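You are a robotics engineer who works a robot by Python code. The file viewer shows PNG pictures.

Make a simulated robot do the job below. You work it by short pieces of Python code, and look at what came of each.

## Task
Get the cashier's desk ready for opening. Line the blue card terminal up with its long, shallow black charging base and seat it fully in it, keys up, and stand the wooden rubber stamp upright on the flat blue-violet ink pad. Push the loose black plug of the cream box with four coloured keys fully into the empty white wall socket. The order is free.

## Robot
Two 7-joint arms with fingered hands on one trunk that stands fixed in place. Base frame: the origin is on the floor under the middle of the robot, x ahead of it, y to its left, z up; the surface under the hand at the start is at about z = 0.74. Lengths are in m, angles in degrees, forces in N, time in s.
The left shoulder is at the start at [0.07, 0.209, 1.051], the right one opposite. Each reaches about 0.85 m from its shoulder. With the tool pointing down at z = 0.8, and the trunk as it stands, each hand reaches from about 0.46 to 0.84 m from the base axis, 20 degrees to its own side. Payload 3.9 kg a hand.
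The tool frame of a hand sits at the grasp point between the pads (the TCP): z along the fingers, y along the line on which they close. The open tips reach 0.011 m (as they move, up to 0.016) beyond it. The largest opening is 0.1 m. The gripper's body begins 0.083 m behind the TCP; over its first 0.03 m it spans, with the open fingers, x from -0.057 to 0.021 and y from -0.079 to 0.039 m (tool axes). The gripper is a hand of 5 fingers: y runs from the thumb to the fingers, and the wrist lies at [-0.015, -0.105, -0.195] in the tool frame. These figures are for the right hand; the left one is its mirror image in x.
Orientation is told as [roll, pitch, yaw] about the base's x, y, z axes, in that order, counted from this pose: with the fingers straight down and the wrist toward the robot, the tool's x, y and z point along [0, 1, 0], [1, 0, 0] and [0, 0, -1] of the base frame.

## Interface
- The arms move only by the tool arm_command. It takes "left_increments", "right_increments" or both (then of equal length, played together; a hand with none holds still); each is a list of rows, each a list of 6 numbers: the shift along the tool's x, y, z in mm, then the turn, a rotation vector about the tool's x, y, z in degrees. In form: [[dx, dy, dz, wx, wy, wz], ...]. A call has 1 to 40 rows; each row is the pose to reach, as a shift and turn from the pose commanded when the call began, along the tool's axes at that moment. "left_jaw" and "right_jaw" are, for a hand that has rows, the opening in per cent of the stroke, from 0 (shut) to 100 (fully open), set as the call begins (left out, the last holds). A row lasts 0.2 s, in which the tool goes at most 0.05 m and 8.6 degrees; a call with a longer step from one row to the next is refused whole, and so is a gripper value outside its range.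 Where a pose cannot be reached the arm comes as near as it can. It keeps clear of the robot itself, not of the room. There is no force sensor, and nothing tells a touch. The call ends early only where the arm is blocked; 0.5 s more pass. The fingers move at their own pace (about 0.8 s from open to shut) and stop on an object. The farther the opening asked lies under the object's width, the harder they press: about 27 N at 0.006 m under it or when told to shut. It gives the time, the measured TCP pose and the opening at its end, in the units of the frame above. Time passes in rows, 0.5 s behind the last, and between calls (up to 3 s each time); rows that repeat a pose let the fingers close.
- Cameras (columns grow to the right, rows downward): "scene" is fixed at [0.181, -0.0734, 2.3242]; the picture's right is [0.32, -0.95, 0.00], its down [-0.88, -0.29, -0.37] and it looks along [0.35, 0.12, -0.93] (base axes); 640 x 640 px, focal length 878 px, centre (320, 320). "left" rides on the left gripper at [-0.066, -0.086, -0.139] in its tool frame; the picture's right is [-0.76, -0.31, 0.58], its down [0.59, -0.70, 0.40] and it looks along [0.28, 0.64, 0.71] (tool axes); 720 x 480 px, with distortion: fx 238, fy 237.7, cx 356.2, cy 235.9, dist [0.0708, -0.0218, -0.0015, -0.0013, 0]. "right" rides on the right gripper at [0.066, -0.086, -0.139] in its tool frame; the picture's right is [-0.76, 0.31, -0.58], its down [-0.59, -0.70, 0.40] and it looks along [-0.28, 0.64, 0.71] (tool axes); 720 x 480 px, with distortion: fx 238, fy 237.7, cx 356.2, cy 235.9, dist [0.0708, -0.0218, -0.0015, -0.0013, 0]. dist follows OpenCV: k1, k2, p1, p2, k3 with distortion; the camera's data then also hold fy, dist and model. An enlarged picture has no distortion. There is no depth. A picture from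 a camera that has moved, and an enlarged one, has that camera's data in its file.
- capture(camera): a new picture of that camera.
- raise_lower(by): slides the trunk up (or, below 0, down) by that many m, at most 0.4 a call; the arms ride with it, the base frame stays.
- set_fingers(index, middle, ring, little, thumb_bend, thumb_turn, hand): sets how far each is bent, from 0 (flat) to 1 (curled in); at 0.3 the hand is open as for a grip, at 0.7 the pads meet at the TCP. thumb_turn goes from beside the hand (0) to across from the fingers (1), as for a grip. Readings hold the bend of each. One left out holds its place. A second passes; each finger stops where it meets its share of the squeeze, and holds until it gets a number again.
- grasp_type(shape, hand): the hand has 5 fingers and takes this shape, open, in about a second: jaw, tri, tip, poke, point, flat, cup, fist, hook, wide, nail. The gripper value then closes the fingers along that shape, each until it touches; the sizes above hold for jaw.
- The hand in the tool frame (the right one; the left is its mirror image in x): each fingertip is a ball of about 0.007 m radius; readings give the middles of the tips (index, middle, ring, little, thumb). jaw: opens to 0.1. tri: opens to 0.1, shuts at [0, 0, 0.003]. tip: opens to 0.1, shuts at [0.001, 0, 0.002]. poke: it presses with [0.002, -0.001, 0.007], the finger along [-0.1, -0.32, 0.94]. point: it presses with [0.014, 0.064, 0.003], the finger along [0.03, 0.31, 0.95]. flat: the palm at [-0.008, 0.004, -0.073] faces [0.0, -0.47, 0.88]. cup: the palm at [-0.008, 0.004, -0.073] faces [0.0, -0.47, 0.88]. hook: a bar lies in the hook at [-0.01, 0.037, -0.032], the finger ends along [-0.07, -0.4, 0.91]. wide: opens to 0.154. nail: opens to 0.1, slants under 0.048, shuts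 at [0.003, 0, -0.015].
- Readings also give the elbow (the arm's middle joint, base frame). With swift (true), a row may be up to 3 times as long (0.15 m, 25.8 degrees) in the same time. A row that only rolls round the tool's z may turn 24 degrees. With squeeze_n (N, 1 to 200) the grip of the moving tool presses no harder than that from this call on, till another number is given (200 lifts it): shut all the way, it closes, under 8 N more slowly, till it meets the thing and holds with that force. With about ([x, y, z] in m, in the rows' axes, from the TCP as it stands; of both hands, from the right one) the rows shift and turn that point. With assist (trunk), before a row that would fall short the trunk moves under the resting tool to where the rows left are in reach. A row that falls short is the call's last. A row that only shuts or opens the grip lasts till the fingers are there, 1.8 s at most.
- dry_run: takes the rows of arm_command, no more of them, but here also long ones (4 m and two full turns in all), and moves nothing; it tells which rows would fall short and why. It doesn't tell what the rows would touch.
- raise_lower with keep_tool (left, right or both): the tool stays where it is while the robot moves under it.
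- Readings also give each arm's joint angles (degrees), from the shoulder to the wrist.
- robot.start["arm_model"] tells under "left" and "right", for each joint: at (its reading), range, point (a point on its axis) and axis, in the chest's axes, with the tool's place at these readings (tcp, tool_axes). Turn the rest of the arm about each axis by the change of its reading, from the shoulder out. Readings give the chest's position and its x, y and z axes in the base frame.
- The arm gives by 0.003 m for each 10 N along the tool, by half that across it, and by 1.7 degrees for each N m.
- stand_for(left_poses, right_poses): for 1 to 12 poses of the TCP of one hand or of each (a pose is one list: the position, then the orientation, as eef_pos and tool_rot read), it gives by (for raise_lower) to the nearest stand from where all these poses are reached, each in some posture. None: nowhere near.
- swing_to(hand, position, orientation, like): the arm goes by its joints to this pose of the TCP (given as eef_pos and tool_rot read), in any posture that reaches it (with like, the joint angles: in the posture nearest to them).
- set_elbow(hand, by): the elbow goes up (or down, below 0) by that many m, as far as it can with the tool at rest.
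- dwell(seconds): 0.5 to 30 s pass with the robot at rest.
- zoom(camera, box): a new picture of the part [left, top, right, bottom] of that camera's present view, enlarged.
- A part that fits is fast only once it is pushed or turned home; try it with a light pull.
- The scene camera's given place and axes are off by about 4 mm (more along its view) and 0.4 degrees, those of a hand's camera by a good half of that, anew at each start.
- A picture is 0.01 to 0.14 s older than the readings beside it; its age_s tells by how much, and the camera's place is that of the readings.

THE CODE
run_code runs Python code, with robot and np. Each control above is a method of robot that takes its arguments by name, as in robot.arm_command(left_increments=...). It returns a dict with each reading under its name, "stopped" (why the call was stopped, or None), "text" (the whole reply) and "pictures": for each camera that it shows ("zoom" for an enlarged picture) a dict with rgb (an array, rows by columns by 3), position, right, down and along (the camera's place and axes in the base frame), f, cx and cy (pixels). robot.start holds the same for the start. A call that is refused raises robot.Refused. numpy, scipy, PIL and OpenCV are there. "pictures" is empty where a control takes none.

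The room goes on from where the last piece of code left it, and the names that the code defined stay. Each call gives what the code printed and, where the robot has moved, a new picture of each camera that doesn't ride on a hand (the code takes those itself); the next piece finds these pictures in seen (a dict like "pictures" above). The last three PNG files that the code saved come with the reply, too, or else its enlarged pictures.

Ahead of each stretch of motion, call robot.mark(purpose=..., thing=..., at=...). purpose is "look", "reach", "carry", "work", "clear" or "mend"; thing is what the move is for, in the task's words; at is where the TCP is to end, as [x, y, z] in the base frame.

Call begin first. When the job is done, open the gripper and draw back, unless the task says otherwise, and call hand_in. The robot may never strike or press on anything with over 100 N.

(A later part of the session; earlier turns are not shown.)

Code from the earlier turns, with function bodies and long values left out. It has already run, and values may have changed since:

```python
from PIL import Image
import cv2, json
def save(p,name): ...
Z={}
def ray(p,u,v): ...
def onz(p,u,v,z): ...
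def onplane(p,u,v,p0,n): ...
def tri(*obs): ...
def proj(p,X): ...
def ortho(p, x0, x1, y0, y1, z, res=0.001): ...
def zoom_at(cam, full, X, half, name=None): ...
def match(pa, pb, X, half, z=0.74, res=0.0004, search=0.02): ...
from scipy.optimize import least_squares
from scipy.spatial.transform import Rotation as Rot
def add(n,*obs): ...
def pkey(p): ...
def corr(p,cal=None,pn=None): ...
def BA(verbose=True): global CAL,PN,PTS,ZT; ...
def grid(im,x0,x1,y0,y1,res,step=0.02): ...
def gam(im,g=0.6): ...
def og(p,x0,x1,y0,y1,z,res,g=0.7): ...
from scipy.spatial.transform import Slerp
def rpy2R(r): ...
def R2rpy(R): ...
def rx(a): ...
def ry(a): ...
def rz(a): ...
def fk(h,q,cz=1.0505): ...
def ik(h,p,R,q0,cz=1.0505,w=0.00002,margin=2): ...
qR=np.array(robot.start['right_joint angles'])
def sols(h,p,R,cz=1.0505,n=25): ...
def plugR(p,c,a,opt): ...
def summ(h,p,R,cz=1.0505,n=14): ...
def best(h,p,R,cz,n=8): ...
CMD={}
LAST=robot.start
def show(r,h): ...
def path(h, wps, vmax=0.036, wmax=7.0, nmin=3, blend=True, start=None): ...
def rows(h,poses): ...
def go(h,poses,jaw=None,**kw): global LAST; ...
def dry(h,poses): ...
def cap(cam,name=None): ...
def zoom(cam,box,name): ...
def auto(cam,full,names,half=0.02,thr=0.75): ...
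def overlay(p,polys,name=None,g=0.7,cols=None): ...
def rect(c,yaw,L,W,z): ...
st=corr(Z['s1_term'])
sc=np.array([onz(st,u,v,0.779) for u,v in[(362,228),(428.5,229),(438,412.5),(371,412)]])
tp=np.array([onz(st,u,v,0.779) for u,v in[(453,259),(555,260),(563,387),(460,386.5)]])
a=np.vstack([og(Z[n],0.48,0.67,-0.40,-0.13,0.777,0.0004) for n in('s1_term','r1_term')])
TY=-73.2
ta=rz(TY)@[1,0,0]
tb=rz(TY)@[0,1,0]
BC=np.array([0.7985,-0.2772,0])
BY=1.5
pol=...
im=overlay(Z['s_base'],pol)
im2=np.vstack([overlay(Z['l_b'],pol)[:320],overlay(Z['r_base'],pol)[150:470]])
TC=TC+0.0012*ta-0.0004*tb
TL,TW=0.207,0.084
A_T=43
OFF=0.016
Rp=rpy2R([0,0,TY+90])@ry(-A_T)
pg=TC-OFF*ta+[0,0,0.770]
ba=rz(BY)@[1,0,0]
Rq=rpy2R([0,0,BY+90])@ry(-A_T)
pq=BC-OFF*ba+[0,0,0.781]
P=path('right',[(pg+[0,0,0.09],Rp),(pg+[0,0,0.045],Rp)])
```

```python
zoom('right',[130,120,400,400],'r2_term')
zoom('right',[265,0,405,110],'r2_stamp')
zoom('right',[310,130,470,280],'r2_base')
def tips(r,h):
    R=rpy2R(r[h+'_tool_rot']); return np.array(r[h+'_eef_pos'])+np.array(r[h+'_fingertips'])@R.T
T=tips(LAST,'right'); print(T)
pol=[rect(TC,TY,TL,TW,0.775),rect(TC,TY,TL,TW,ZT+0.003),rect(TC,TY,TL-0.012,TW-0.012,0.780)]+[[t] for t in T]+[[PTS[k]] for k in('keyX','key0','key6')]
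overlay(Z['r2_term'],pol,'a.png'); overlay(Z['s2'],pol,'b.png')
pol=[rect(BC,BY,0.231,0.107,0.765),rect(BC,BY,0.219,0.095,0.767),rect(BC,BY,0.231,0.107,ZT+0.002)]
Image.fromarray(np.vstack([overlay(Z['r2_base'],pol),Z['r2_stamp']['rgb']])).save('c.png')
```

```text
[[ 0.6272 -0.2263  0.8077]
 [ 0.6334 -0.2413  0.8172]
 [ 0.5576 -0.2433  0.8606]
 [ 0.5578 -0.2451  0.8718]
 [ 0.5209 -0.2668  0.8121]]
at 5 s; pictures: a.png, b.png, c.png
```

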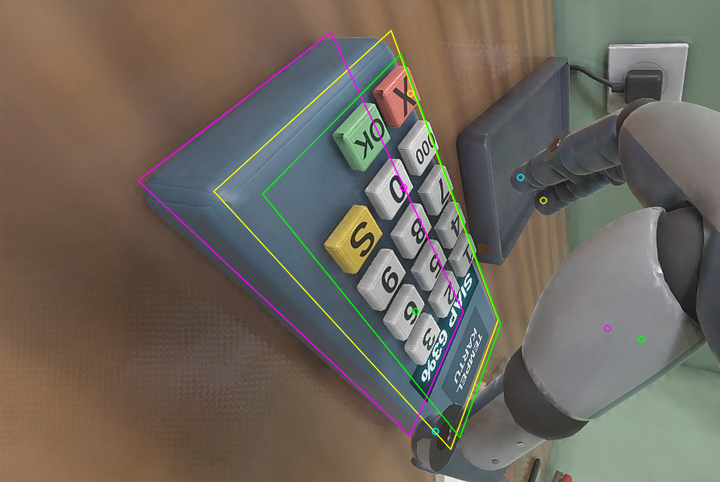

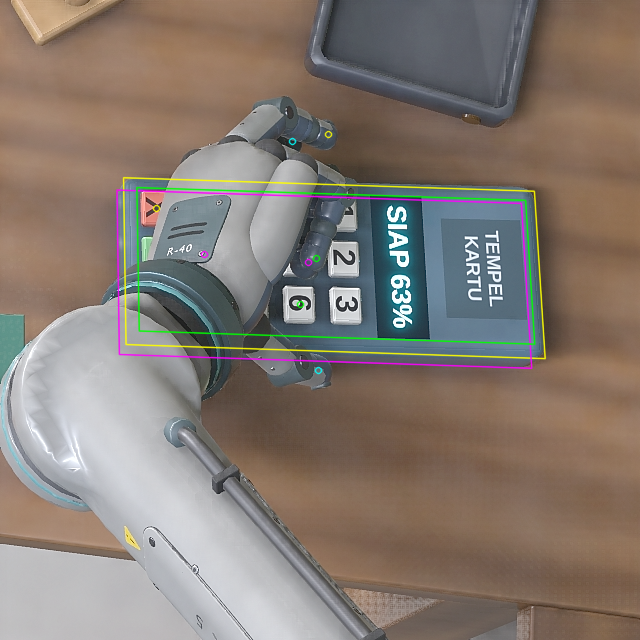

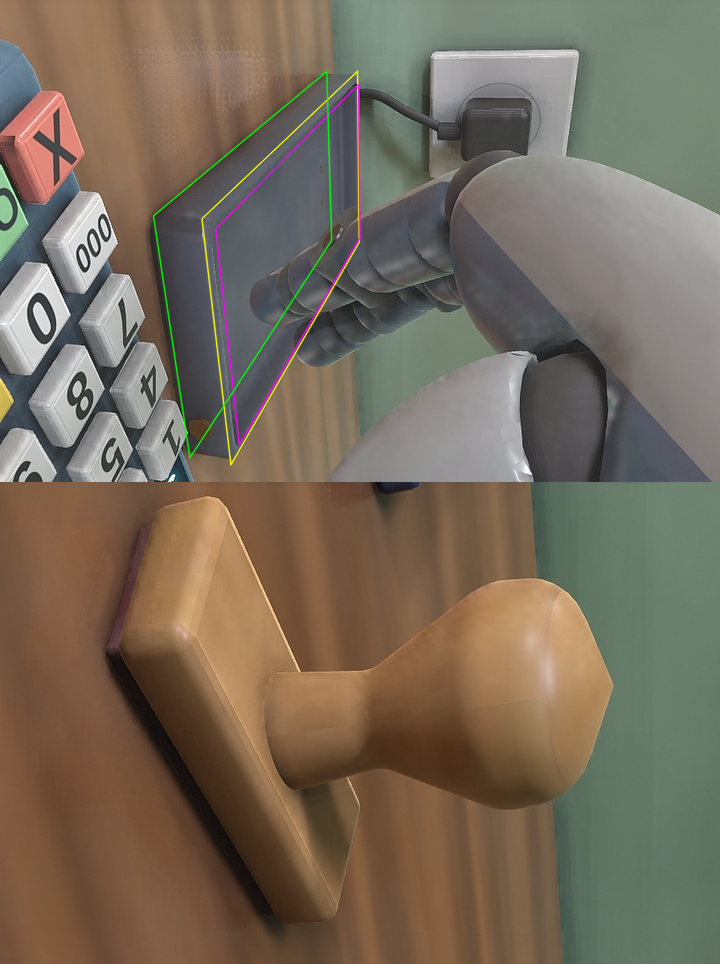

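```python
im=Z['r2_term']['rgb'][50:350,320:470]; Image.fromarray(cv2.resize(im,None,fx=3,fy=3,interpolation=cv2.INTER_CUBIC)).save('a.png')
add('keyX',('r2_term',403,94)); add('key0',('r2_term',397.5,190)); add('key6',('r2_term',408.5,312))
BA()
st=corr(Z['s1_term'])
for zt in (0.777,):
    sc=np.array([onz(st,u,v,zt) for u,v in[(362,228),(428.5,229),(438,412.5),(371,412)]]); print('screen',sc.mean(0))
print('screen corner',tri((st,371,412),(corr(Z['r2_term']),410,377)),tri((st,438,412.5),(corr(Z['r2_term']),424,396)))
```

```text
cost 10.7708936557847 table z 0.7433332475522361
scene [ 0.5459  0.8104 -4.5483] [-0.3092 -0.0053 -0.2072]
left [0.3407 0.8803 2.2757] [-0.0435  0.02    0.0548]
right [1.37   0.4243 2.5367] [-0.0706  0.0515  0.0919]
('left', np.float64(0.3924), np.float64(0.2166), np.float64(1.2579)) [ 0.0899  0.1936 -0.0627] [0.0278 0.0018 0.0093]
('left', np.float64(0.3929), np.float64(0.2164), np.float64(1.1582)) [-0.1261 -0.1239 -0.1016] [-0.0199  0.0136 -0.0147]
('right', np.float64(0.3669), np.float64(-0.0682), np.float64(1.1306)) [-0.0838 -0.2105 -0.1862] [-0.0161  0.0145 -0.0065]
('right', np.float64(0.3671), np.float64(-0.0688), np.float64(1.2298)) [-0.1005  0.09    0.0357] [ 0.0218 -0.0062 -0.0191]
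('right', np.float64(0.4527), np.float64(-0.1371), np.float64(0.8722)) [0.2744 0.0979 0.1828] [-0.0029 -0.0113  0.0019]
calc0 [0.5087 0.1914 0.7592] [0.2, 0.1, 0.1, 0.0, 0.2]
calcp [0.4082 0.1532 0.7675] [0.2, 0.0, 0.1, 0.1]
gkey [0.5771 0.3535 0.7838] [0.2, 0.2, 0.1]
green [ 0.485  -0.0928  0.7443] [0.0, 0.1, 0.0]
holeL [0.8394 0.3356 0.8419] [0.1, 0.1, 0.1]
holeR [0.8432 0.3169 0.8419] [0.1, 0.1, 0.1]
key0 [ 0.5635 -0.2036  0.7861] [0.1, 0.2, 0.3]
key6 [ 0.5558 -0.2549  0.7842] [0.2, 0.2, 0.2]
keyX [ 0.579  -0.1739  0.7851] [0.1, 0.1, 0.2]
knob [ 0.6833 -0.1051  0.8022] [0.4, 0.7, 1.1]
ledgeB [0.8009 0.2267 0.9129] [0.0, 0.0]
note [0.3782 0.3943 0.7437] [0.1, 0.1, 0.0]
padA [0.8143 0.0546 0.7563] [0.2, 0.3, 0.0]
padB [0.8478 0.0086 0.7563] [0.2, 0.4, 0.2]
padC [ 0.7778 -0.0417  0.7564] [0.4, 0.1, 0.5]
padD [0.7441 0.0041 0.7563] [0.5, 0.6, 0.7]
pinL [ 0.8689 -0.2668  0.7546] [0.2, 0.2]
pinR [ 0.8696 -0.2871  0.7546] [0.1, 0.1]
red [0.4548 0.0128 0.7443] [0.2, 0.3, 0.1, 0.1, 0.2]
tkeys [ 0.5742 -0.2586  0.7851] [0.0, 0.0]
screen [ 0.5914 -0.2983  0.777 ]
screen corner (array([ 0.5543, -0.2961,  0.7763]), [1.2, 1.2]) (array([ 0.5628, -0.3211,  0.7737]), [1.0, 1.0])
at 5 s; pictures: a.png
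```

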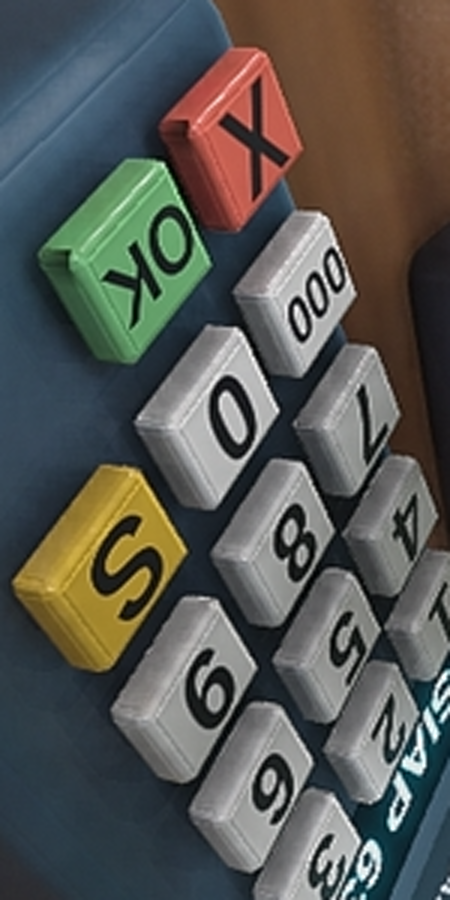

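```python
D=np.array([0.0005,-0.0016,0]); TC=TC+D; BC=BC+np.array([0.0008,-0.0017,0])
pg=TC-OFF*ta+[0,0,0.7675]
robot.mark(purpose='reach',thing='blue card terminal',at=list(map(float,pg)))
r=go('right',path('right',[(pg,Rp)],vmax=0.02))
r=go('right',[(pg,Rp)],jaw=73)
R3=cap('right','R3')
zoom('scene',[400,400,580,580],'s3')
print(tips(r,'right'))
```

```text
t 6.4 stopped None right [ 0.5764 -0.2503  0.7686] [-42.9, -0.1, 16.8] open 0.0997 | cmd [ 0.577  -0.2511  0.7675] [-43.    0.   16.8]
   q [134.9, 40.1, 34.0, 117.9, 28.8, 75.1, -144.7] elbow [0.2538, -0.3835, 1.095] chest [0.0005, -0.0002, 0.9493]
   bend [0.3, 0.3, 0.93, 0.95, 0.29, 0.98] tips [[0.0101, 0.0565, 0.0], [-0.0092, 0.0573, 0.0042], [-0.0238, -0.016, -0.0411], [-0.0327, -0.0164, -0.0481], [0.0005, -0.0578, 0.0027]]
t 7.5 stopped None right [ 0.5759 -0.25    0.7688] [-42.8, 0.0, 16.7] open 0.092 | cmd [ 0.577  -0.2511  0.7675] [-43.    0.   16.8]
   q [135.0, 40.1, 34.1, 117.9, 29.0, 75.2, -144.8] elbow [0.2538, -0.3835, 1.095] chest [0.0005, -0.0001, 0.9493]
   bend [0.33, 0.37, 0.97, 1.0, 0.33, 0.99] tips [[0.0078, 0.0532, 0.001], [-0.0087, 0.0465, 0.0044], [-0.0226, -0.0179, -0.0464], [-0.0326, -0.0165, -0.0548], [0.0006, -0.0495, 0.0035]]
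[[ 0.6254 -0.2299  0.7628]
 [ 0.6231 -0.2456  0.7715]
 [ 0.5545 -0.2408  0.8182]
 [ 0.5563 -0.242   0.8312]
 [ 0.529  -0.2661  0.7658]]
at 7 s; pictures: scene, R3.png, s3.png
```

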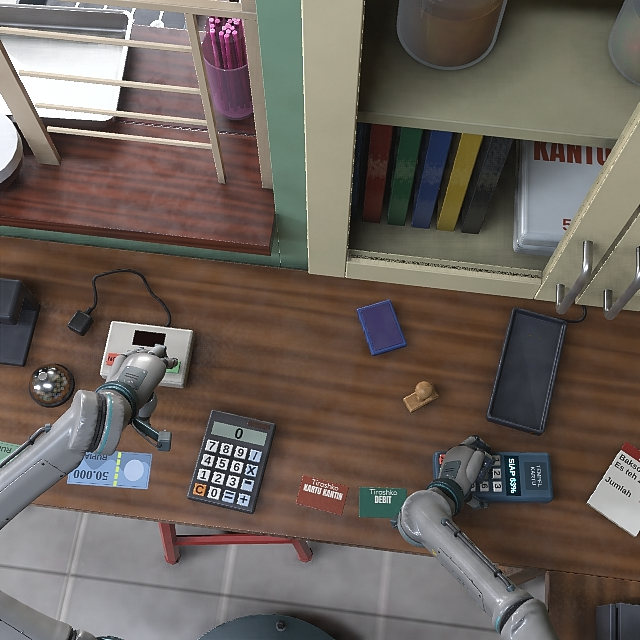

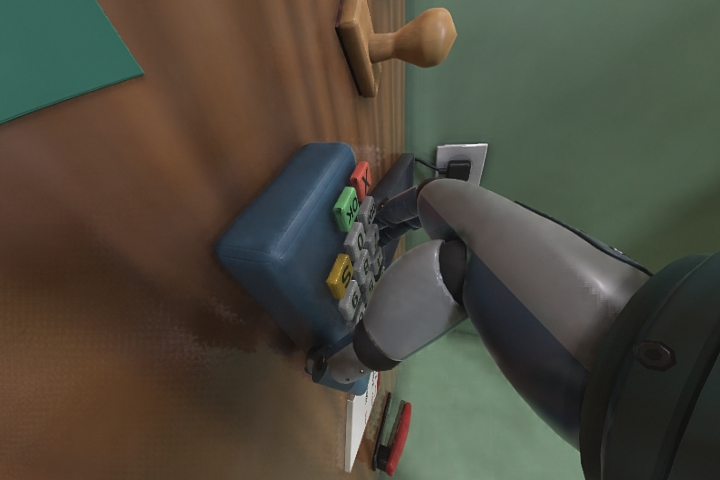

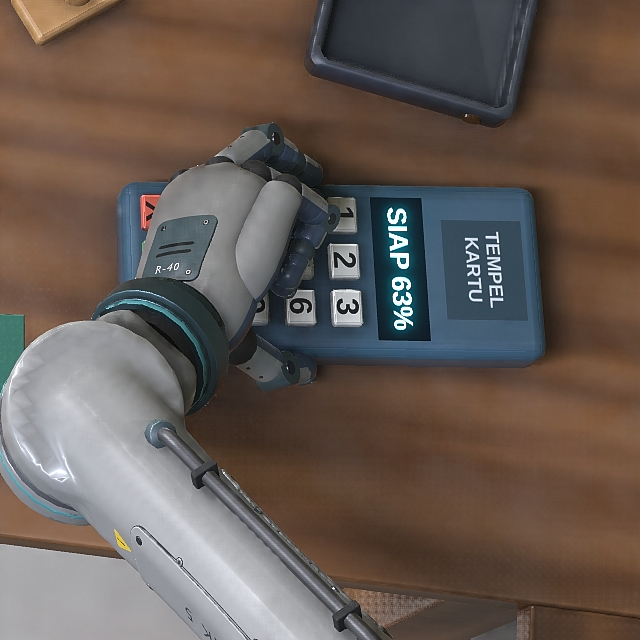

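```python
zoom('right',[290,130,450,410],'r3_a')
robot.mark(purpose='carry',thing='blue card terminal',at=list(map(float,BC-OFF*ba+[0,0,0.778])))
r=go('right',path('right',[(pg+[0,0,0.04],Rp)],vmax=0.02))
R4=cap('right','R4')
zoom('right',[290,130,450,410],'r4_a')
```

```text
t 8.6 stopped None right [ 0.5766 -0.2523  0.8064] [-43.0, 0.1, 16.7] open 0.0924 | cmd [ 0.577  -0.2511  0.8075] [-43.    0.   16.8]
   q [139.7, 42.0, 35.5, 118.4, 33.5, 76.4, -151.0] elbow [0.2371, -0.387, 1.1097] chest [0.0002, 0.0006, 0.9504]
   bend [0.32, 0.37, 1.0, 1.0, 0.31, 0.98] tips [[0.0089, 0.0533, 0.0013], [-0.0078, 0.0478, 0.0049], [-0.023, -0.0196, -0.0552], [-0.0311, -0.0166, -0.063], [0.001, -0.0489, 0.0042]]
at 9 s; pictures: scene, r3_a.png, R4.png, r4_a.png
```

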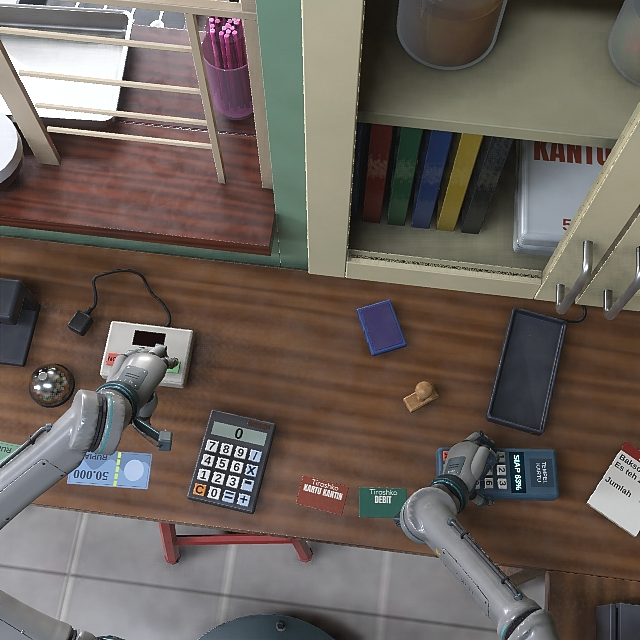

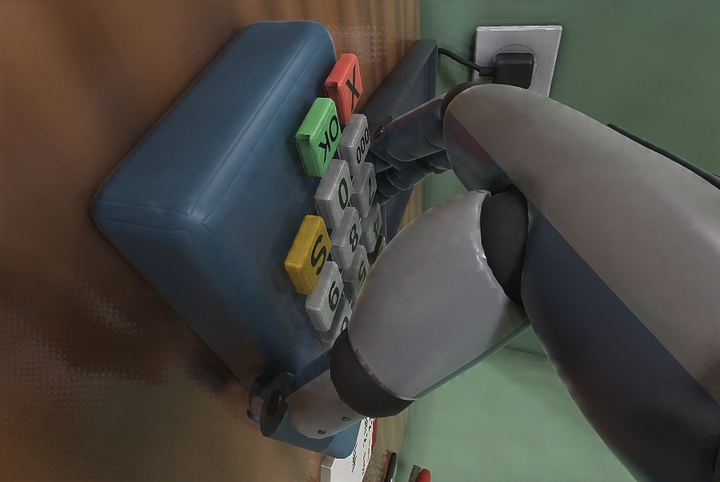

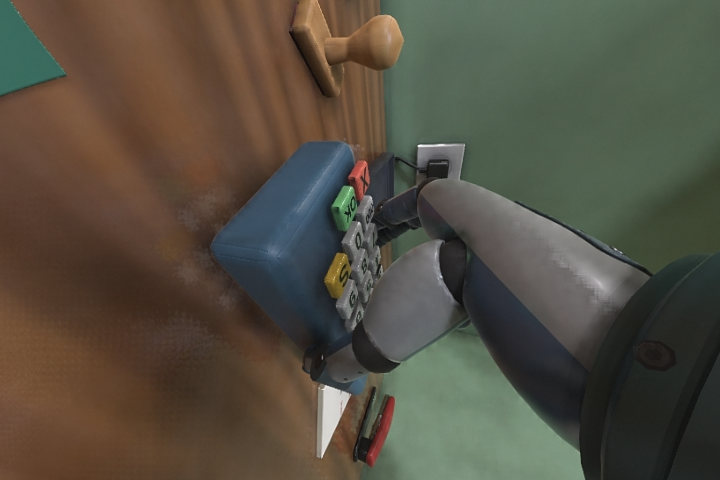

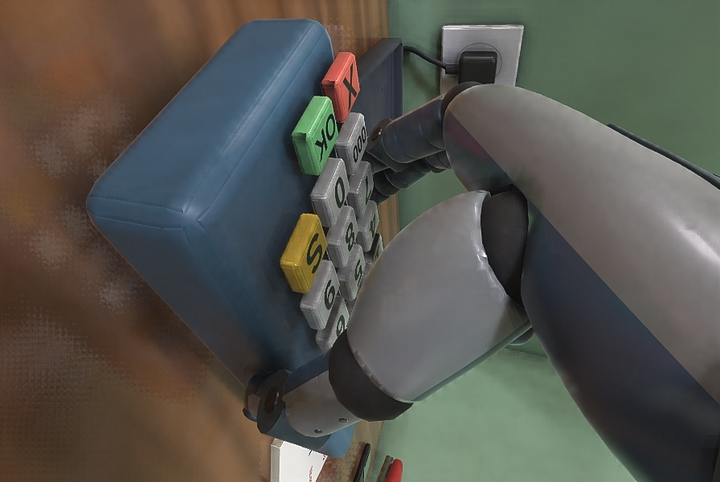

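```python
pq=BC-OFF*ba+[0,0,0.7675+0.0105]
Rm=Slerp([0,1],Rot.from_matrix([Rp,Rq]))
P=path('right',[((pg+pq)/2*[1,1,0]+[-0.01,0,0.825],Rm(0.6).as_matrix()),(pq+[-0.005,0,0.035],Rq),(pq+[0,0,0.022],Rq)],vmax=0.03,wmax=6); print(len(P))
dry('right',P)
r=go('right',P)
R5=cap('right','R5')
zoom('scene',[460,295,610,445],'s5')
```

```text
15
every row is in reach
right fingertips at the last pose, as now bent (base frame): [[0.776, -0.227, 0.793], [0.791, -0.231, 0.802], [0.763, -0.3, 0.856], [0.764, -0.297, 0.868], [0.787, -0.328, 0.796]]
t 12.7 stopped None right [ 0.7818 -0.2792  0.8002] [-42.9, 0.1, 91.3] open 0.0927 | cmd [ 0.7833 -0.2793  0.8   ] [-43.    0.   91.5]
   q [108.0, 18.7, 3.9, 31.4, 66.5, -71.2, -123.6] elbow [0.3413, -0.2971, 1.0061] chest [0.0003, 0.0006, 0.9501]
   bend [0.34, 0.37, 1.0, 1.0, 0.31, 0.98] tips [[0.0092, 0.0517, 0.0005], [-0.0081, 0.0481, 0.0037], [-0.023, -0.0196, -0.0552], [-0.0311, -0.0166, -0.063], [0.001, -0.0489, 0.0042]]
at 13 s; pictures: scene, R5.png, s5.png
```

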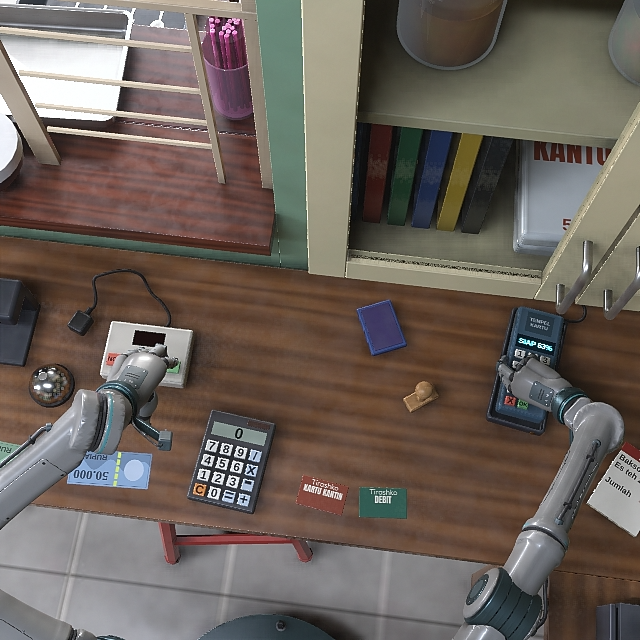

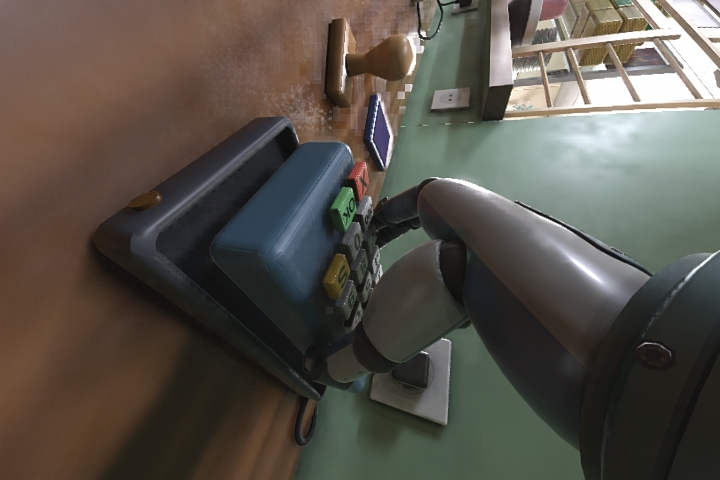

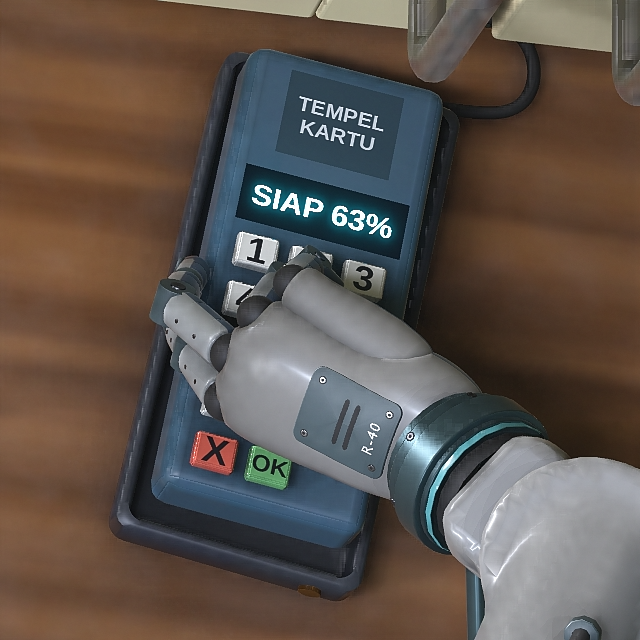

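```python
zoom('right',[290,130,450,410],'r5_a')
zoom('right',[400,0,500,125],'r5_sock')
zoom('right',[310,5,430,180],'r5_stamp')
# terminal model in own frame from first pictures
st=corr(Z['s1_term']); RT=rz(TY); T0=TC+[0,0,ZT]
mod={}
for n,(u,v,z) in dict(t1=(555,260,.777),t2=(563,387,.777),t3=(460,386.5,.777),t4=(453,259,.777),s1=(428.5,229,.777),s2=(438,412.5,.777),s4=(362,228,.777),X=(86,244,.785)).items():
    mod[n]=RT.T@(onz(st,u,v,z)-T0)
print(mod)
s5=corr(Z['s5'])
ob=dict(t1=(292,70),t2=(403,98.5),t3=(387,180),t4=(275.5,150.5),s1=(247,164),s2=(410,205.5),s4=(235.5,217),X=(215,449))
ra=corr(Z['r5_a'])
def f(x):
    R=Rot.from_euler('xyz',x[3:],degrees=True).as_matrix()
    r=[proj(s5,x[:3]+R@mod[n])[0]-ob[n] for n in ob]
    r.append([(x[2]-(ZT+0.8-0.7685))/0.001,x[3]/1,x[4]/1.0])
    return np.concatenate(r)
s=least_squares(f,[0.8,-0.279,0.775,0,0,1.5]); print(s.x,np.abs(s.fun).max(),'base',BC,BY)
```

```text
{'t1': array([0.0951, 0.0257, 0.0337]), 't2': array([ 0.0951, -0.024 ,  0.0337]), 't3': array([ 0.0553, -0.0251,  0.0337]), 't4': array([0.0553, 0.0247, 0.0337]), 's1': array([0.0463, 0.0363, 0.0337]), 's2': array([ 0.0463, -0.0354,  0.0337]), 's4': array([0.0202, 0.0359, 0.0337]), 'X': array([-0.0891,  0.0241,  0.0417])}
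[ 0.7984 -0.2772  0.7745 -0.5234  1.4403  2.3952] 2.2986097618075974 base [ 0.7993 -0.2789  0.    ] 1.5
at 13 s; pictures: r5_a.png, r5_sock.png, r5_stamp.png
```

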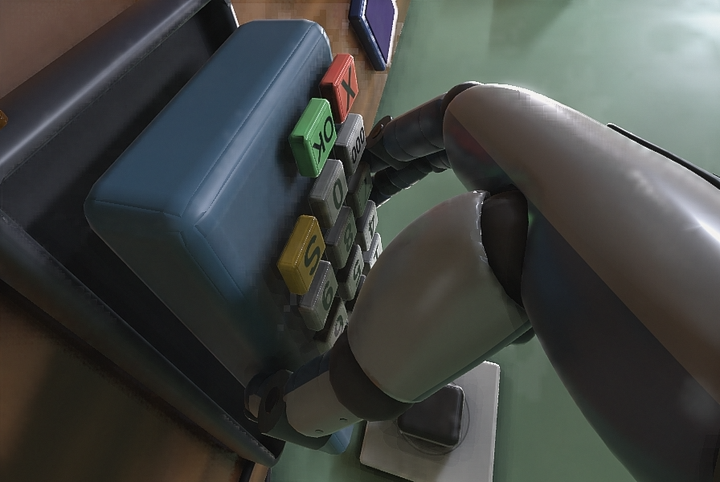

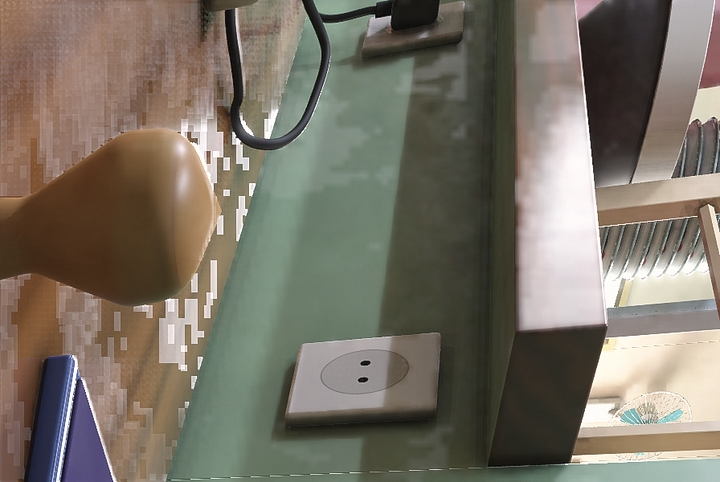

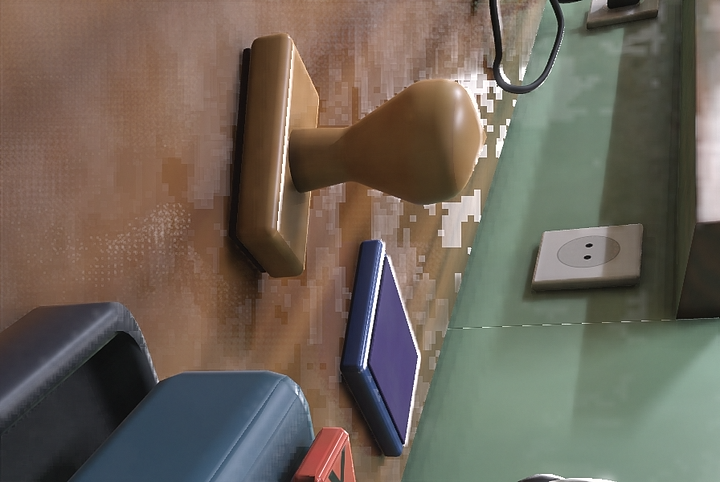

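```python
Rq2=rz(-0.8)@Rq
pq2=CMD['right'][0]+[0.0007,-0.0013,0]; pq2[2]=0.7783
robot.mark(purpose='carry',thing='blue card terminal',at=list(map(float,pq2)))
P=[(pq2+[0,0,dz],Rq2) for dz in(0.017,0.010,0.004,0.001,0)]
r=go('right',P)
R6=cap('right','R6')
zoom('right',[80,100,400,410],'r6_a')
zoom('scene',[460,295,610,445],'s6')
```

```text
t 13.9 stopped None right [ 0.7844 -0.2807  0.7819] [-42.9, 0.0, 90.7] open 0.0927 | cmd [ 0.784  -0.2806  0.7783] [-43.    0.   90.7]
   q [104.7, 18.7, 4.7, 28.8, 66.7, -70.4, -124.2] elbow [0.3419, -0.3015, 0.9906] chest [-0.0001, 0.0007, 0.9502]
   bend [0.34, 0.37, 1.0, 1.0, 0.31, 0.99] tips [[0.0092, 0.0517, 0.0005], [-0.0081, 0.0481, 0.0037], [-0.023, -0.0196, -0.0552], [-0.0311, -0.0166, -0.063], [-0.001, -0.0485, 0.0042]]
at 14 s; pictures: scene, R6.png, r6_a.png, s6.png
```

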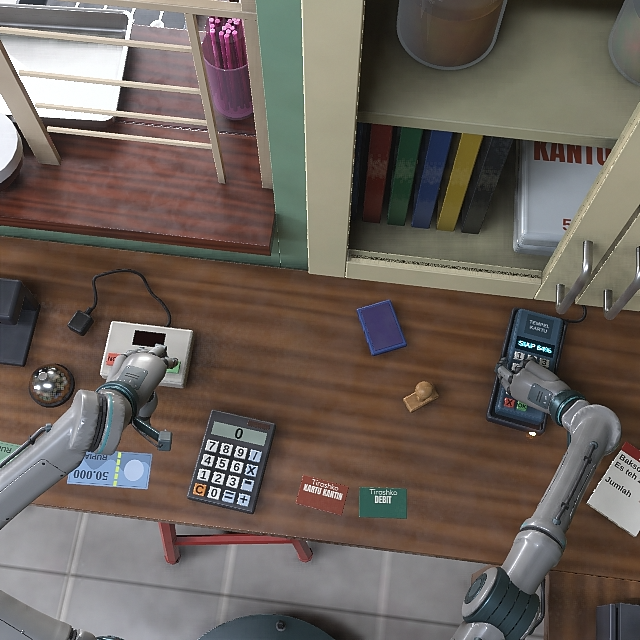

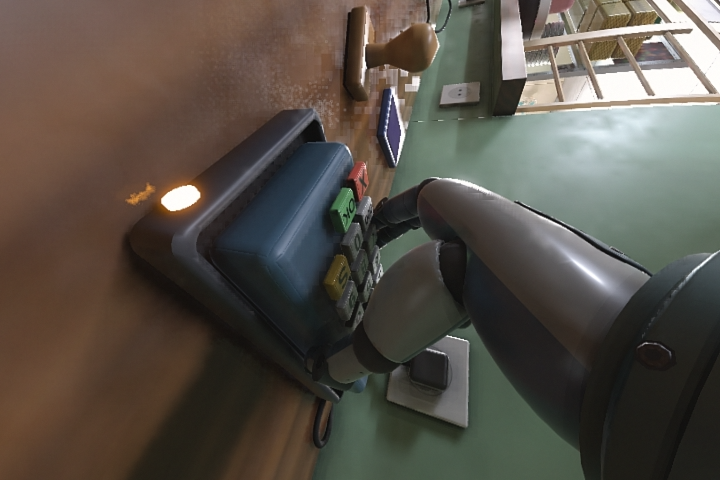

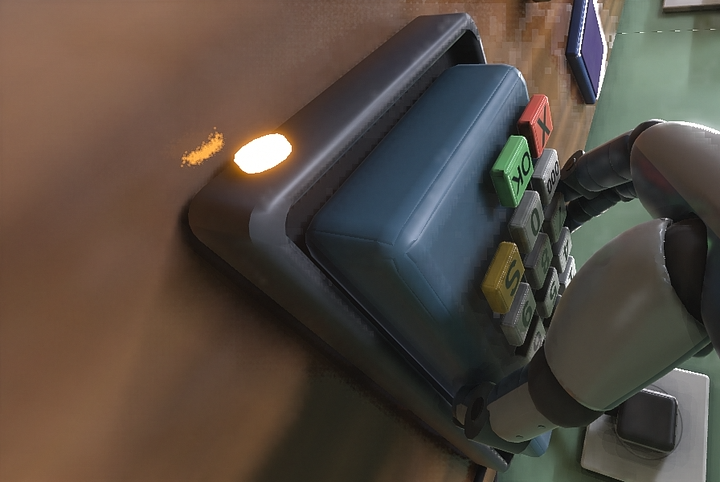

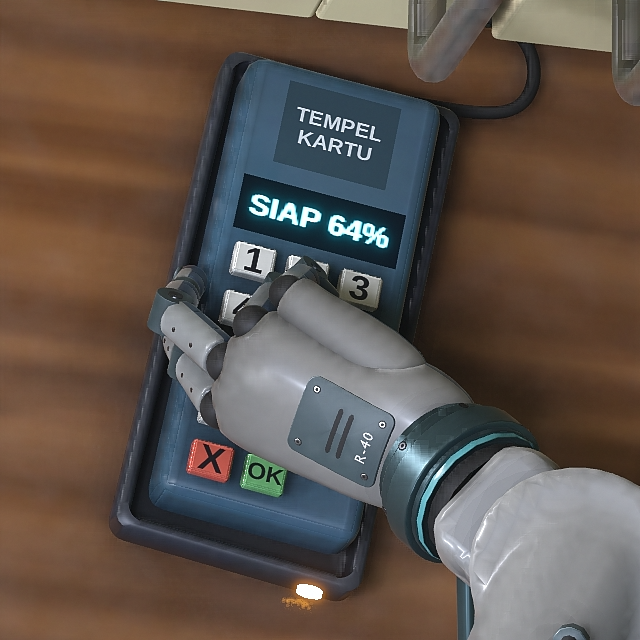

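```python
apex,e=tri((corr(Z['r2_stamp']),613,203),(corr(Z['r5_stamp']),484,136),(corr(Z['r5_sock']),220,210)); print('apex',apex,e)
kn,e=tri((corr(Z['r2_stamp']),515,211),(corr(Z['r5_stamp']),435,141),(corr(Z['s_stamp']),389,493)); print('knob',kn,e)
ss=corr(Z['s_stamp'])
C=np.array([onz(ss,u,v,0.757) for u,v in[(284,536),(428,459),(466,519),(325,597)]]); print(C,C.mean(0),[np.linalg.norm(C[i]-C[i-1]) for i in range(4)])
SY=np.degrees(np.arctan2(*(C[1]+C[2]-C[0]-C[3])[1::-1])); print('stamp yaw',SY)
PAD=np.mean([PTS['pad'+k] for k in'ABCD'],0); PY=np.degrees(np.arctan2(*(PTS['padA']+PTS['padB']-PTS['padC']-PTS['padD'])[1::-1])); print(PAD,PY)
def circ(c,rad,z): return [[c[0]+rad*np.cos(t),c[1]+rad*np.sin(t),z] for t in np.linspace(0,2*np.pi,24)]
SC=(kn+apex)/2
pol=[rect(SC,SY,0.061,0.028,0.757),rect(SC,SY,0.057,0.025,ZT),circ(SC,0.0155,0.806),circ(SC,0.0155,0.798)]
Image.fromarray(np.vstack([overlay(Z['r2_stamp'],pol),overlay(Z['r5_stamp'],pol)])).save('a.png'); overlay(Z['s_stamp'],pol,'b.png')
q=np.array(LAST['right_joint angles'])
for psi in(-50,-40,-30,-20):
  for tl in(16,22):
    R1_=rpy2R([0,-tl,psi]); R2_=rpy2R([0,-tl,psi+PY-SY])
    q1,e1,r1=ik('right',np.array([SC[0],SC[1],0.80]),R1_,qR,0.95); q2,e2,r2=ik('right',np.array([PAD[0],PAD[1],0.813]),R2_,q1,0.95)
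    print(psi,tl,R1_[:,2].round(2),q1.round(0),round(e1,1),q2.round(0),round(e2,1))
```

```text
apex [ 0.6862 -0.1051  0.8196] [0.3, 0.4, 0.1]
knob [ 0.6845 -0.1048  0.8036] [0.5, 1.5, 1.2]
[[ 0.6696 -0.0732  0.757 ]
 [ 0.7163 -0.1163  0.757 ]
 [ 0.6981 -0.1365  0.757 ]
 [ 0.6518 -0.0946  0.757 ]] [ 0.684  -0.1052  0.757 ] [np.float64(0.027902984332154313), np.float64(0.06357413568215904), np.float64(0.027181856009375834), np.float64(0.06245347722708658)]
stamp yaw -42.41130535054491
[0.796  0.0064 0.7563] 35.7025162071795
-50 16 [ 0.18 -0.21 -0.96] [118.   4.  47.  70.  50.  97. -98.] 0.0 [ 102.   11.   65.   49.   90.   32. -170.] 7.0
-50 22 [ 0.24 -0.29 -0.93] [118.   2.  45.  71.  45.  99. -95.] 0.0 [116.  -6.  14.  48.  41. -17. -48.] 0.0
-40 16 [ 0.21 -0.18 -0.96] [119.  11.  50.  78.  46.  90. -99.] 0.0 [105.  -6.  19.  25.  29. -41. -34.] 0.1
-40 22 [ 0.29 -0.24 -0.93] [119.   9.  48.  81.  40.  93. -95.] 0.0 [110.  -0.  25.  39.  32. -28. -50.] 0.0
-30 16 [ 0.24 -0.14 -0.96] [ 119.   17.   52.   85.   42.   83. -100.] 0.0 [ 97.  -5.  31.  11.  25. -54. -40.] 6.5
-30 22 [ 0.32 -0.19 -0.93] [119.  17.  51.  88.  34.  86. -96.] 0.0 [ 97.  -2.  37.  15.  25. -50. -48.] 0.4
-20 16 [ 0.26 -0.09 -0.96] [ 118.   24.   54.   90.   39.   75. -104.] 0.0 [ 96.  -3.  39.  11.  23. -60. -48.] 16.8
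-20 22 [ 0.35 -0.13 -0.93] [118.  24.  54.  93.  29.  78. -98.] 0.0 [ 94.  -2.  47.  11.  23. -58. -54.] 12.0
at 14 s; pictures: a.png, b.png
```

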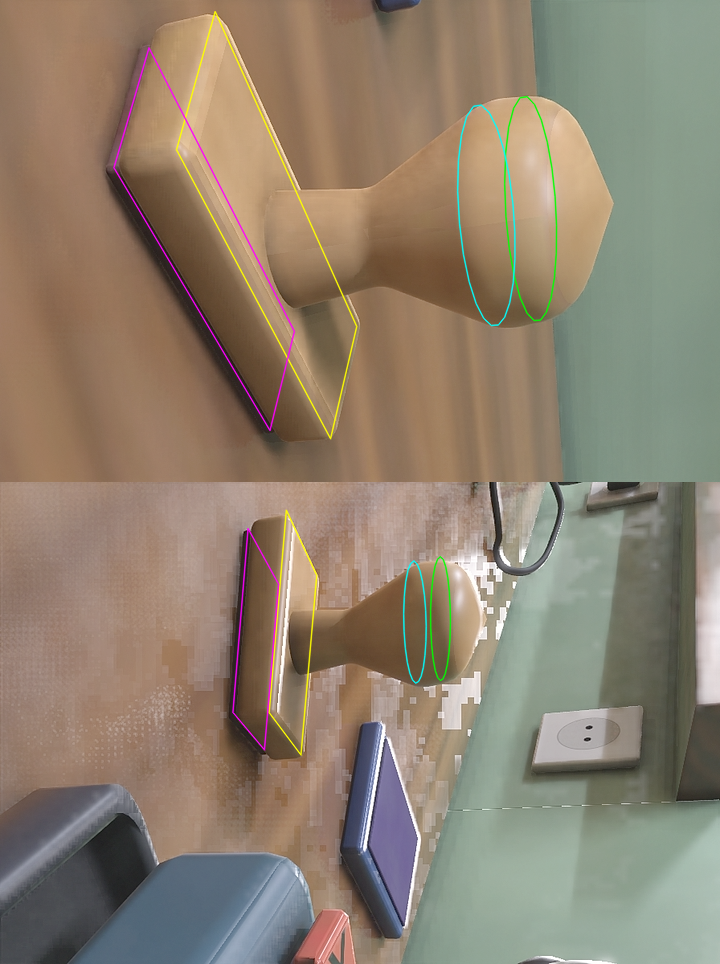

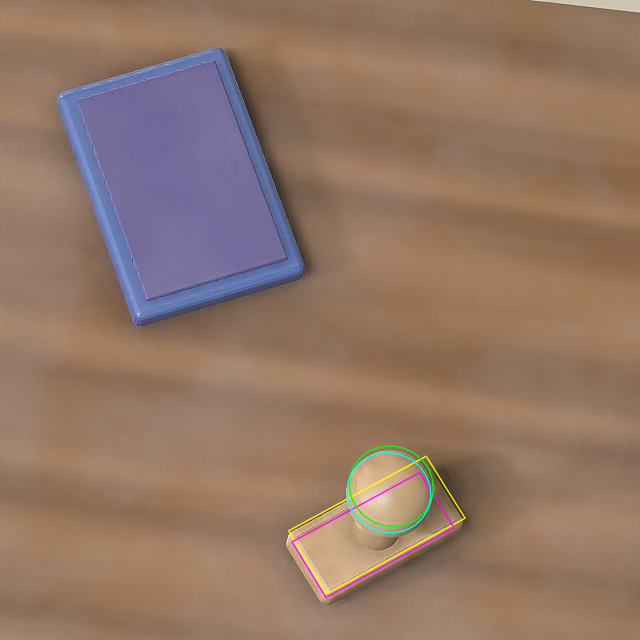

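```python
SC=np.array([0.6843,-0.1050,0.8025]); DS=PY-SY
def lean(dirdeg,t): return Rot.from_rotvec(-np.radians(t)*(rz(dirdeg)@[0,1,0])).as_matrix()
Rs2=lean(18,22)@rpy2R([0,0,42]); Rs1=rz(-DS)@Rs2
print(Rs2[:,2],R2rpy(Rs1),R2rpy(Rs2))
ps1=SC-0.005*Rs1[:,2]
ps2=np.array([PAD[0],PAD[1],SC[2]+PAD[2]-ZT])-0.005*Rs2[:,2]
def simq(h,P,q,cz=0.95):
    for p,R in P:
        q,e,r_=ik(h,p,R,q,cz,w=0.0001); print(p.round(3),q.round(0),round(e,1),round(r_,1))
    return q
p0,R0_=CMD['right']
sl=Slerp([0,1],Rot.from_matrix([R0_,Rs1]))
P=path('right',[(p0+[0,0,0.035],R0_),(np.array([0.755,-0.265,0.86]),sl(0.12).as_matrix()),(np.array([0.68,-0.15,0.885]),sl(0.7).as_matrix()),(ps1-0.05*Rs1[:,2],Rs1)],vmax=0.035,wmax=7.5); print(len(P))
q=simq('right',P,np.array(LAST['right_joint angles']))
dry('right',P+[(ps1,Rs1),(ps1+[0,0,0.04],Rs1),(ps2+[0,0,0.025],Rs2),(ps2,Rs2)])
```

```text
[ 0.3563  0.1158 -0.9272] [ -9.3321 -20.0122 -34.4638] [ -9.3321 -20.0122  43.6501]
19
[ 0.784 -0.281  0.787] [ 106.   19.    5.   29.   67.  -70. -124.] 0.0 0.0
[ 0.78  -0.279  0.811] [ 110.   19.    4.   34.   66.  -70. -123.] 0.1 0.0
[ 0.769 -0.272  0.838] [ 123.   19.    1.   52.   67.  -58. -128.] 0.2 0.1
[ 0.755 -0.263  0.856] [ 132.   18.   -0.   65.   69.  -47. -131.] 0.1 0.0
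[ 0.746 -0.251  0.863] [ 137.   17.    0.   74.   72.  -37. -135.] 0.1 0.0
[ 0.738 -0.239  0.866] [ 141.   17.    3.   81.   77.  -26. -141.] 0.1 0.0
[ 0.73  -0.227  0.868] [ 143.   20.    8.   87.   85.  -13. -152.] 0.2 0.1
[ 0.722 -0.214  0.871] [ 140.   34.   26.   92.   57.   11. -146.] 0.3 0.3
[ 0.714 -0.202  0.874] [ 138.   36.   32.   95.   45.   24. -137.] 0.1 0.1
[ 0.706 -0.19   0.876] [ 139.   34.   34.   98.   40.   35. -130.] 0.0 0.0
[ 0.698 -0.177  0.879] [ 139.   31.   35.   99.   39.   44. -124.] 0.0 0.0
[ 0.69  -0.165  0.882] [ 139.   27.   36.  100.   40.   52. -120.] 0.0 0.0
[ 0.683 -0.152  0.883] [ 139.   23.   37.   99.   43.   60. -117.] 0.0 0.0
[ 0.679 -0.139  0.88 ] [ 138.   18.   39.   96.   45.   67. -114.] 0.0 0.0
[ 0.678 -0.126  0.873] [ 136.   14.   40.   92.   48.   73. -112.] 0.0 0.0
[ 0.677 -0.113  0.867] [ 134.    9.   41.   87.   52.   79. -110.] 0.0 0.0
[ 0.675 -0.1    0.86 ] [ 131.    5.   41.   82.   55.   85. -109.] 0.0 0.0
[ 0.674 -0.09   0.855] [ 129.    2.   42.   77.   57.   89. -108.] 0.0 0.0
[ 0.674 -0.087  0.853] [ 129.    0.   42.   75.   58.   91. -108.] 0.0 0.0
every row is in reach
right fingertips at the last pose, as now bent (base frame): [[0.824, 0.046, 0.836], [0.833, 0.031, 0.834], [0.776, -0.031, 0.868], [0.781, -0.037, 0.878], [0.762, -0.025, 0.8]]
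at 14 s; pictures: scene
```

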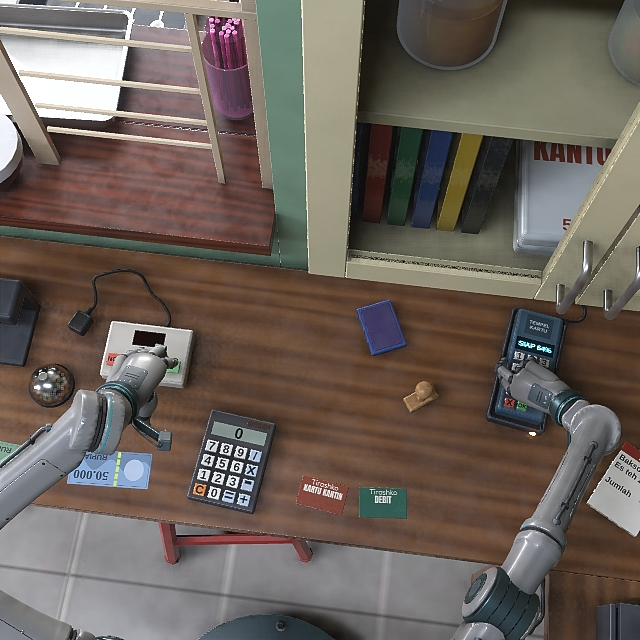

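```python
robot.mark(purpose='clear',thing='blue card terminal',at=list(map(float,p0+[0,0,0.04])))
r=go('right',[(p0+[0,0,0.002],R0_),(p0+[0,0,0.003],R0_)],jaw=100)
P=path('right',[(p0+[0,0,0.04],R0_),(np.array([0.755,-0.265,0.86]),sl(0.12).as_matrix()),(np.array([0.68,-0.15,0.885]),sl(0.7).as_matrix()),(ps1-0.05*Rs1[:,2],Rs1)],vmax=0.035,wmax=7.5)
robot.mark(purpose='reach',thing='wooden rubber stamp',at=list(map(float,ps1)))
r=go('right',P)
R7=cap('right','R7')
zoom('scene',[460,295,610,445],'s7')
```

```text
t 15.3 stopped None right [ 0.7846 -0.2802  0.7818] [-43.0, 0.0, 90.8] open 0.0946 | cmd [ 0.784  -0.2806  0.7813] [-43.    0.   90.7]
   q [104.8, 18.8, 4.8, 28.9, 66.7, -70.5, -124.3] elbow [0.3413, -0.2998, 0.9933] chest [-0.0, 0.0013, 0.9498]
   bend [0.32, 0.35, 1.0, 1.0, 0.32, 0.98] tips [[0.0089, 0.0535, 0.0013], [-0.0082, 0.0501, 0.0043], [-0.023, -0.0196, -0.0552], [-0.0311, -0.0166, -0.063], [-0.0003, -0.0534, 0.0043]]
t 19.9 stopped None right [ 0.6741 -0.0866  0.8522] [-9.2, -20.1, -34.6] open 0.0993 | cmd [ 0.674  -0.0871  0.8535] [ -9.3 -20.  -34.5]
   q [128.7, 0.6, 42.0, 75.7, 57.4, 90.7, -107.4] elbow [0.3094, -0.1913, 1.1156] chest [0.0003, 0.0009, 0.9494]
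   bend [0.3, 0.3, 0.93, 0.96, 0.28, 0.98] tips [[0.0092, 0.0547, 0.0002], [-0.0075, 0.057, 0.004], [-0.0237, -0.0167, -0.0406], [-0.0336, -0.0158, -0.049], [0.0006, -0.0578, 0.0035]]
at 20 s; pictures: scene, R7.png, s7.png
```

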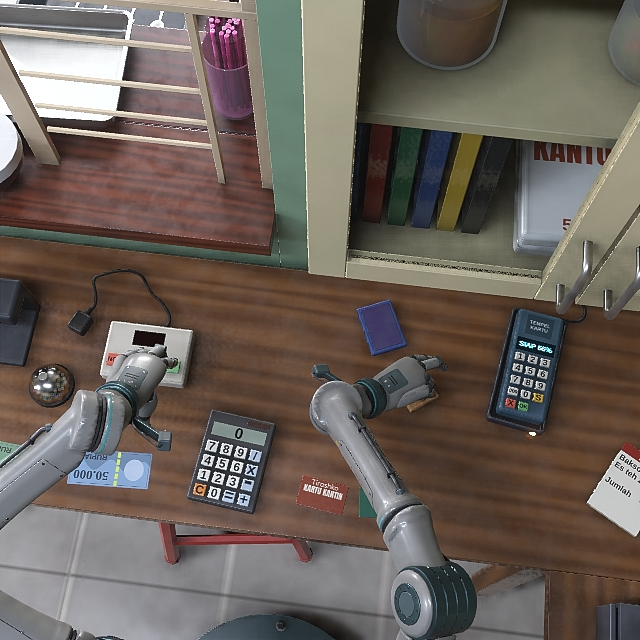

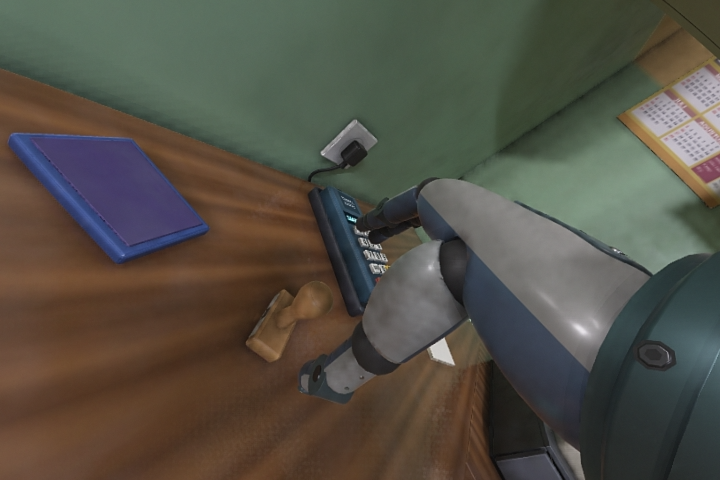

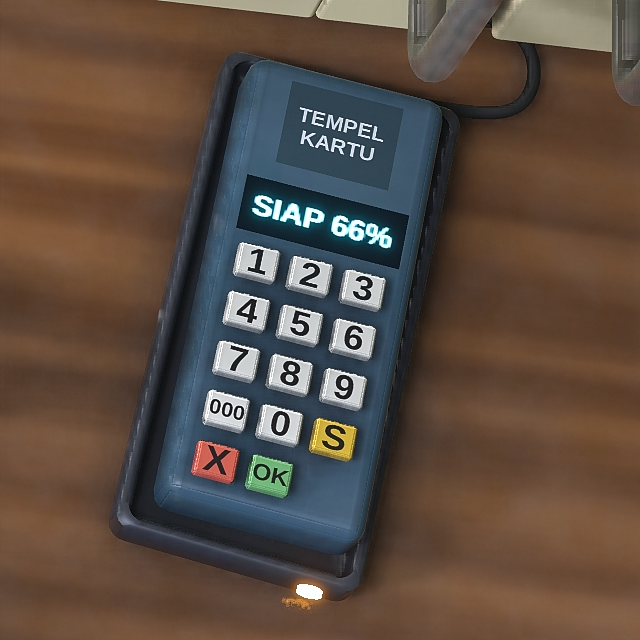

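```python
zoom('right',[230,250,360,380],'r7_st'); zoom('right',[0,110,230,280],'r7_pad')
pol=[rect(SC,SY,0.061,0.028,0.757),rect(SC,SY,0.057,0.025,ZT),circ(SC,0.0158,0.804),[PTS['pad'+k] for k in'ABCD']]
Image.fromarray(np.vstack([overlay(Z['r7_st'],pol),overlay(Z['r7_pad'],pol)])).save('a.png')
```

```text
at 20 s; pictures: r7_st.png, r7_pad.png, a.png
```

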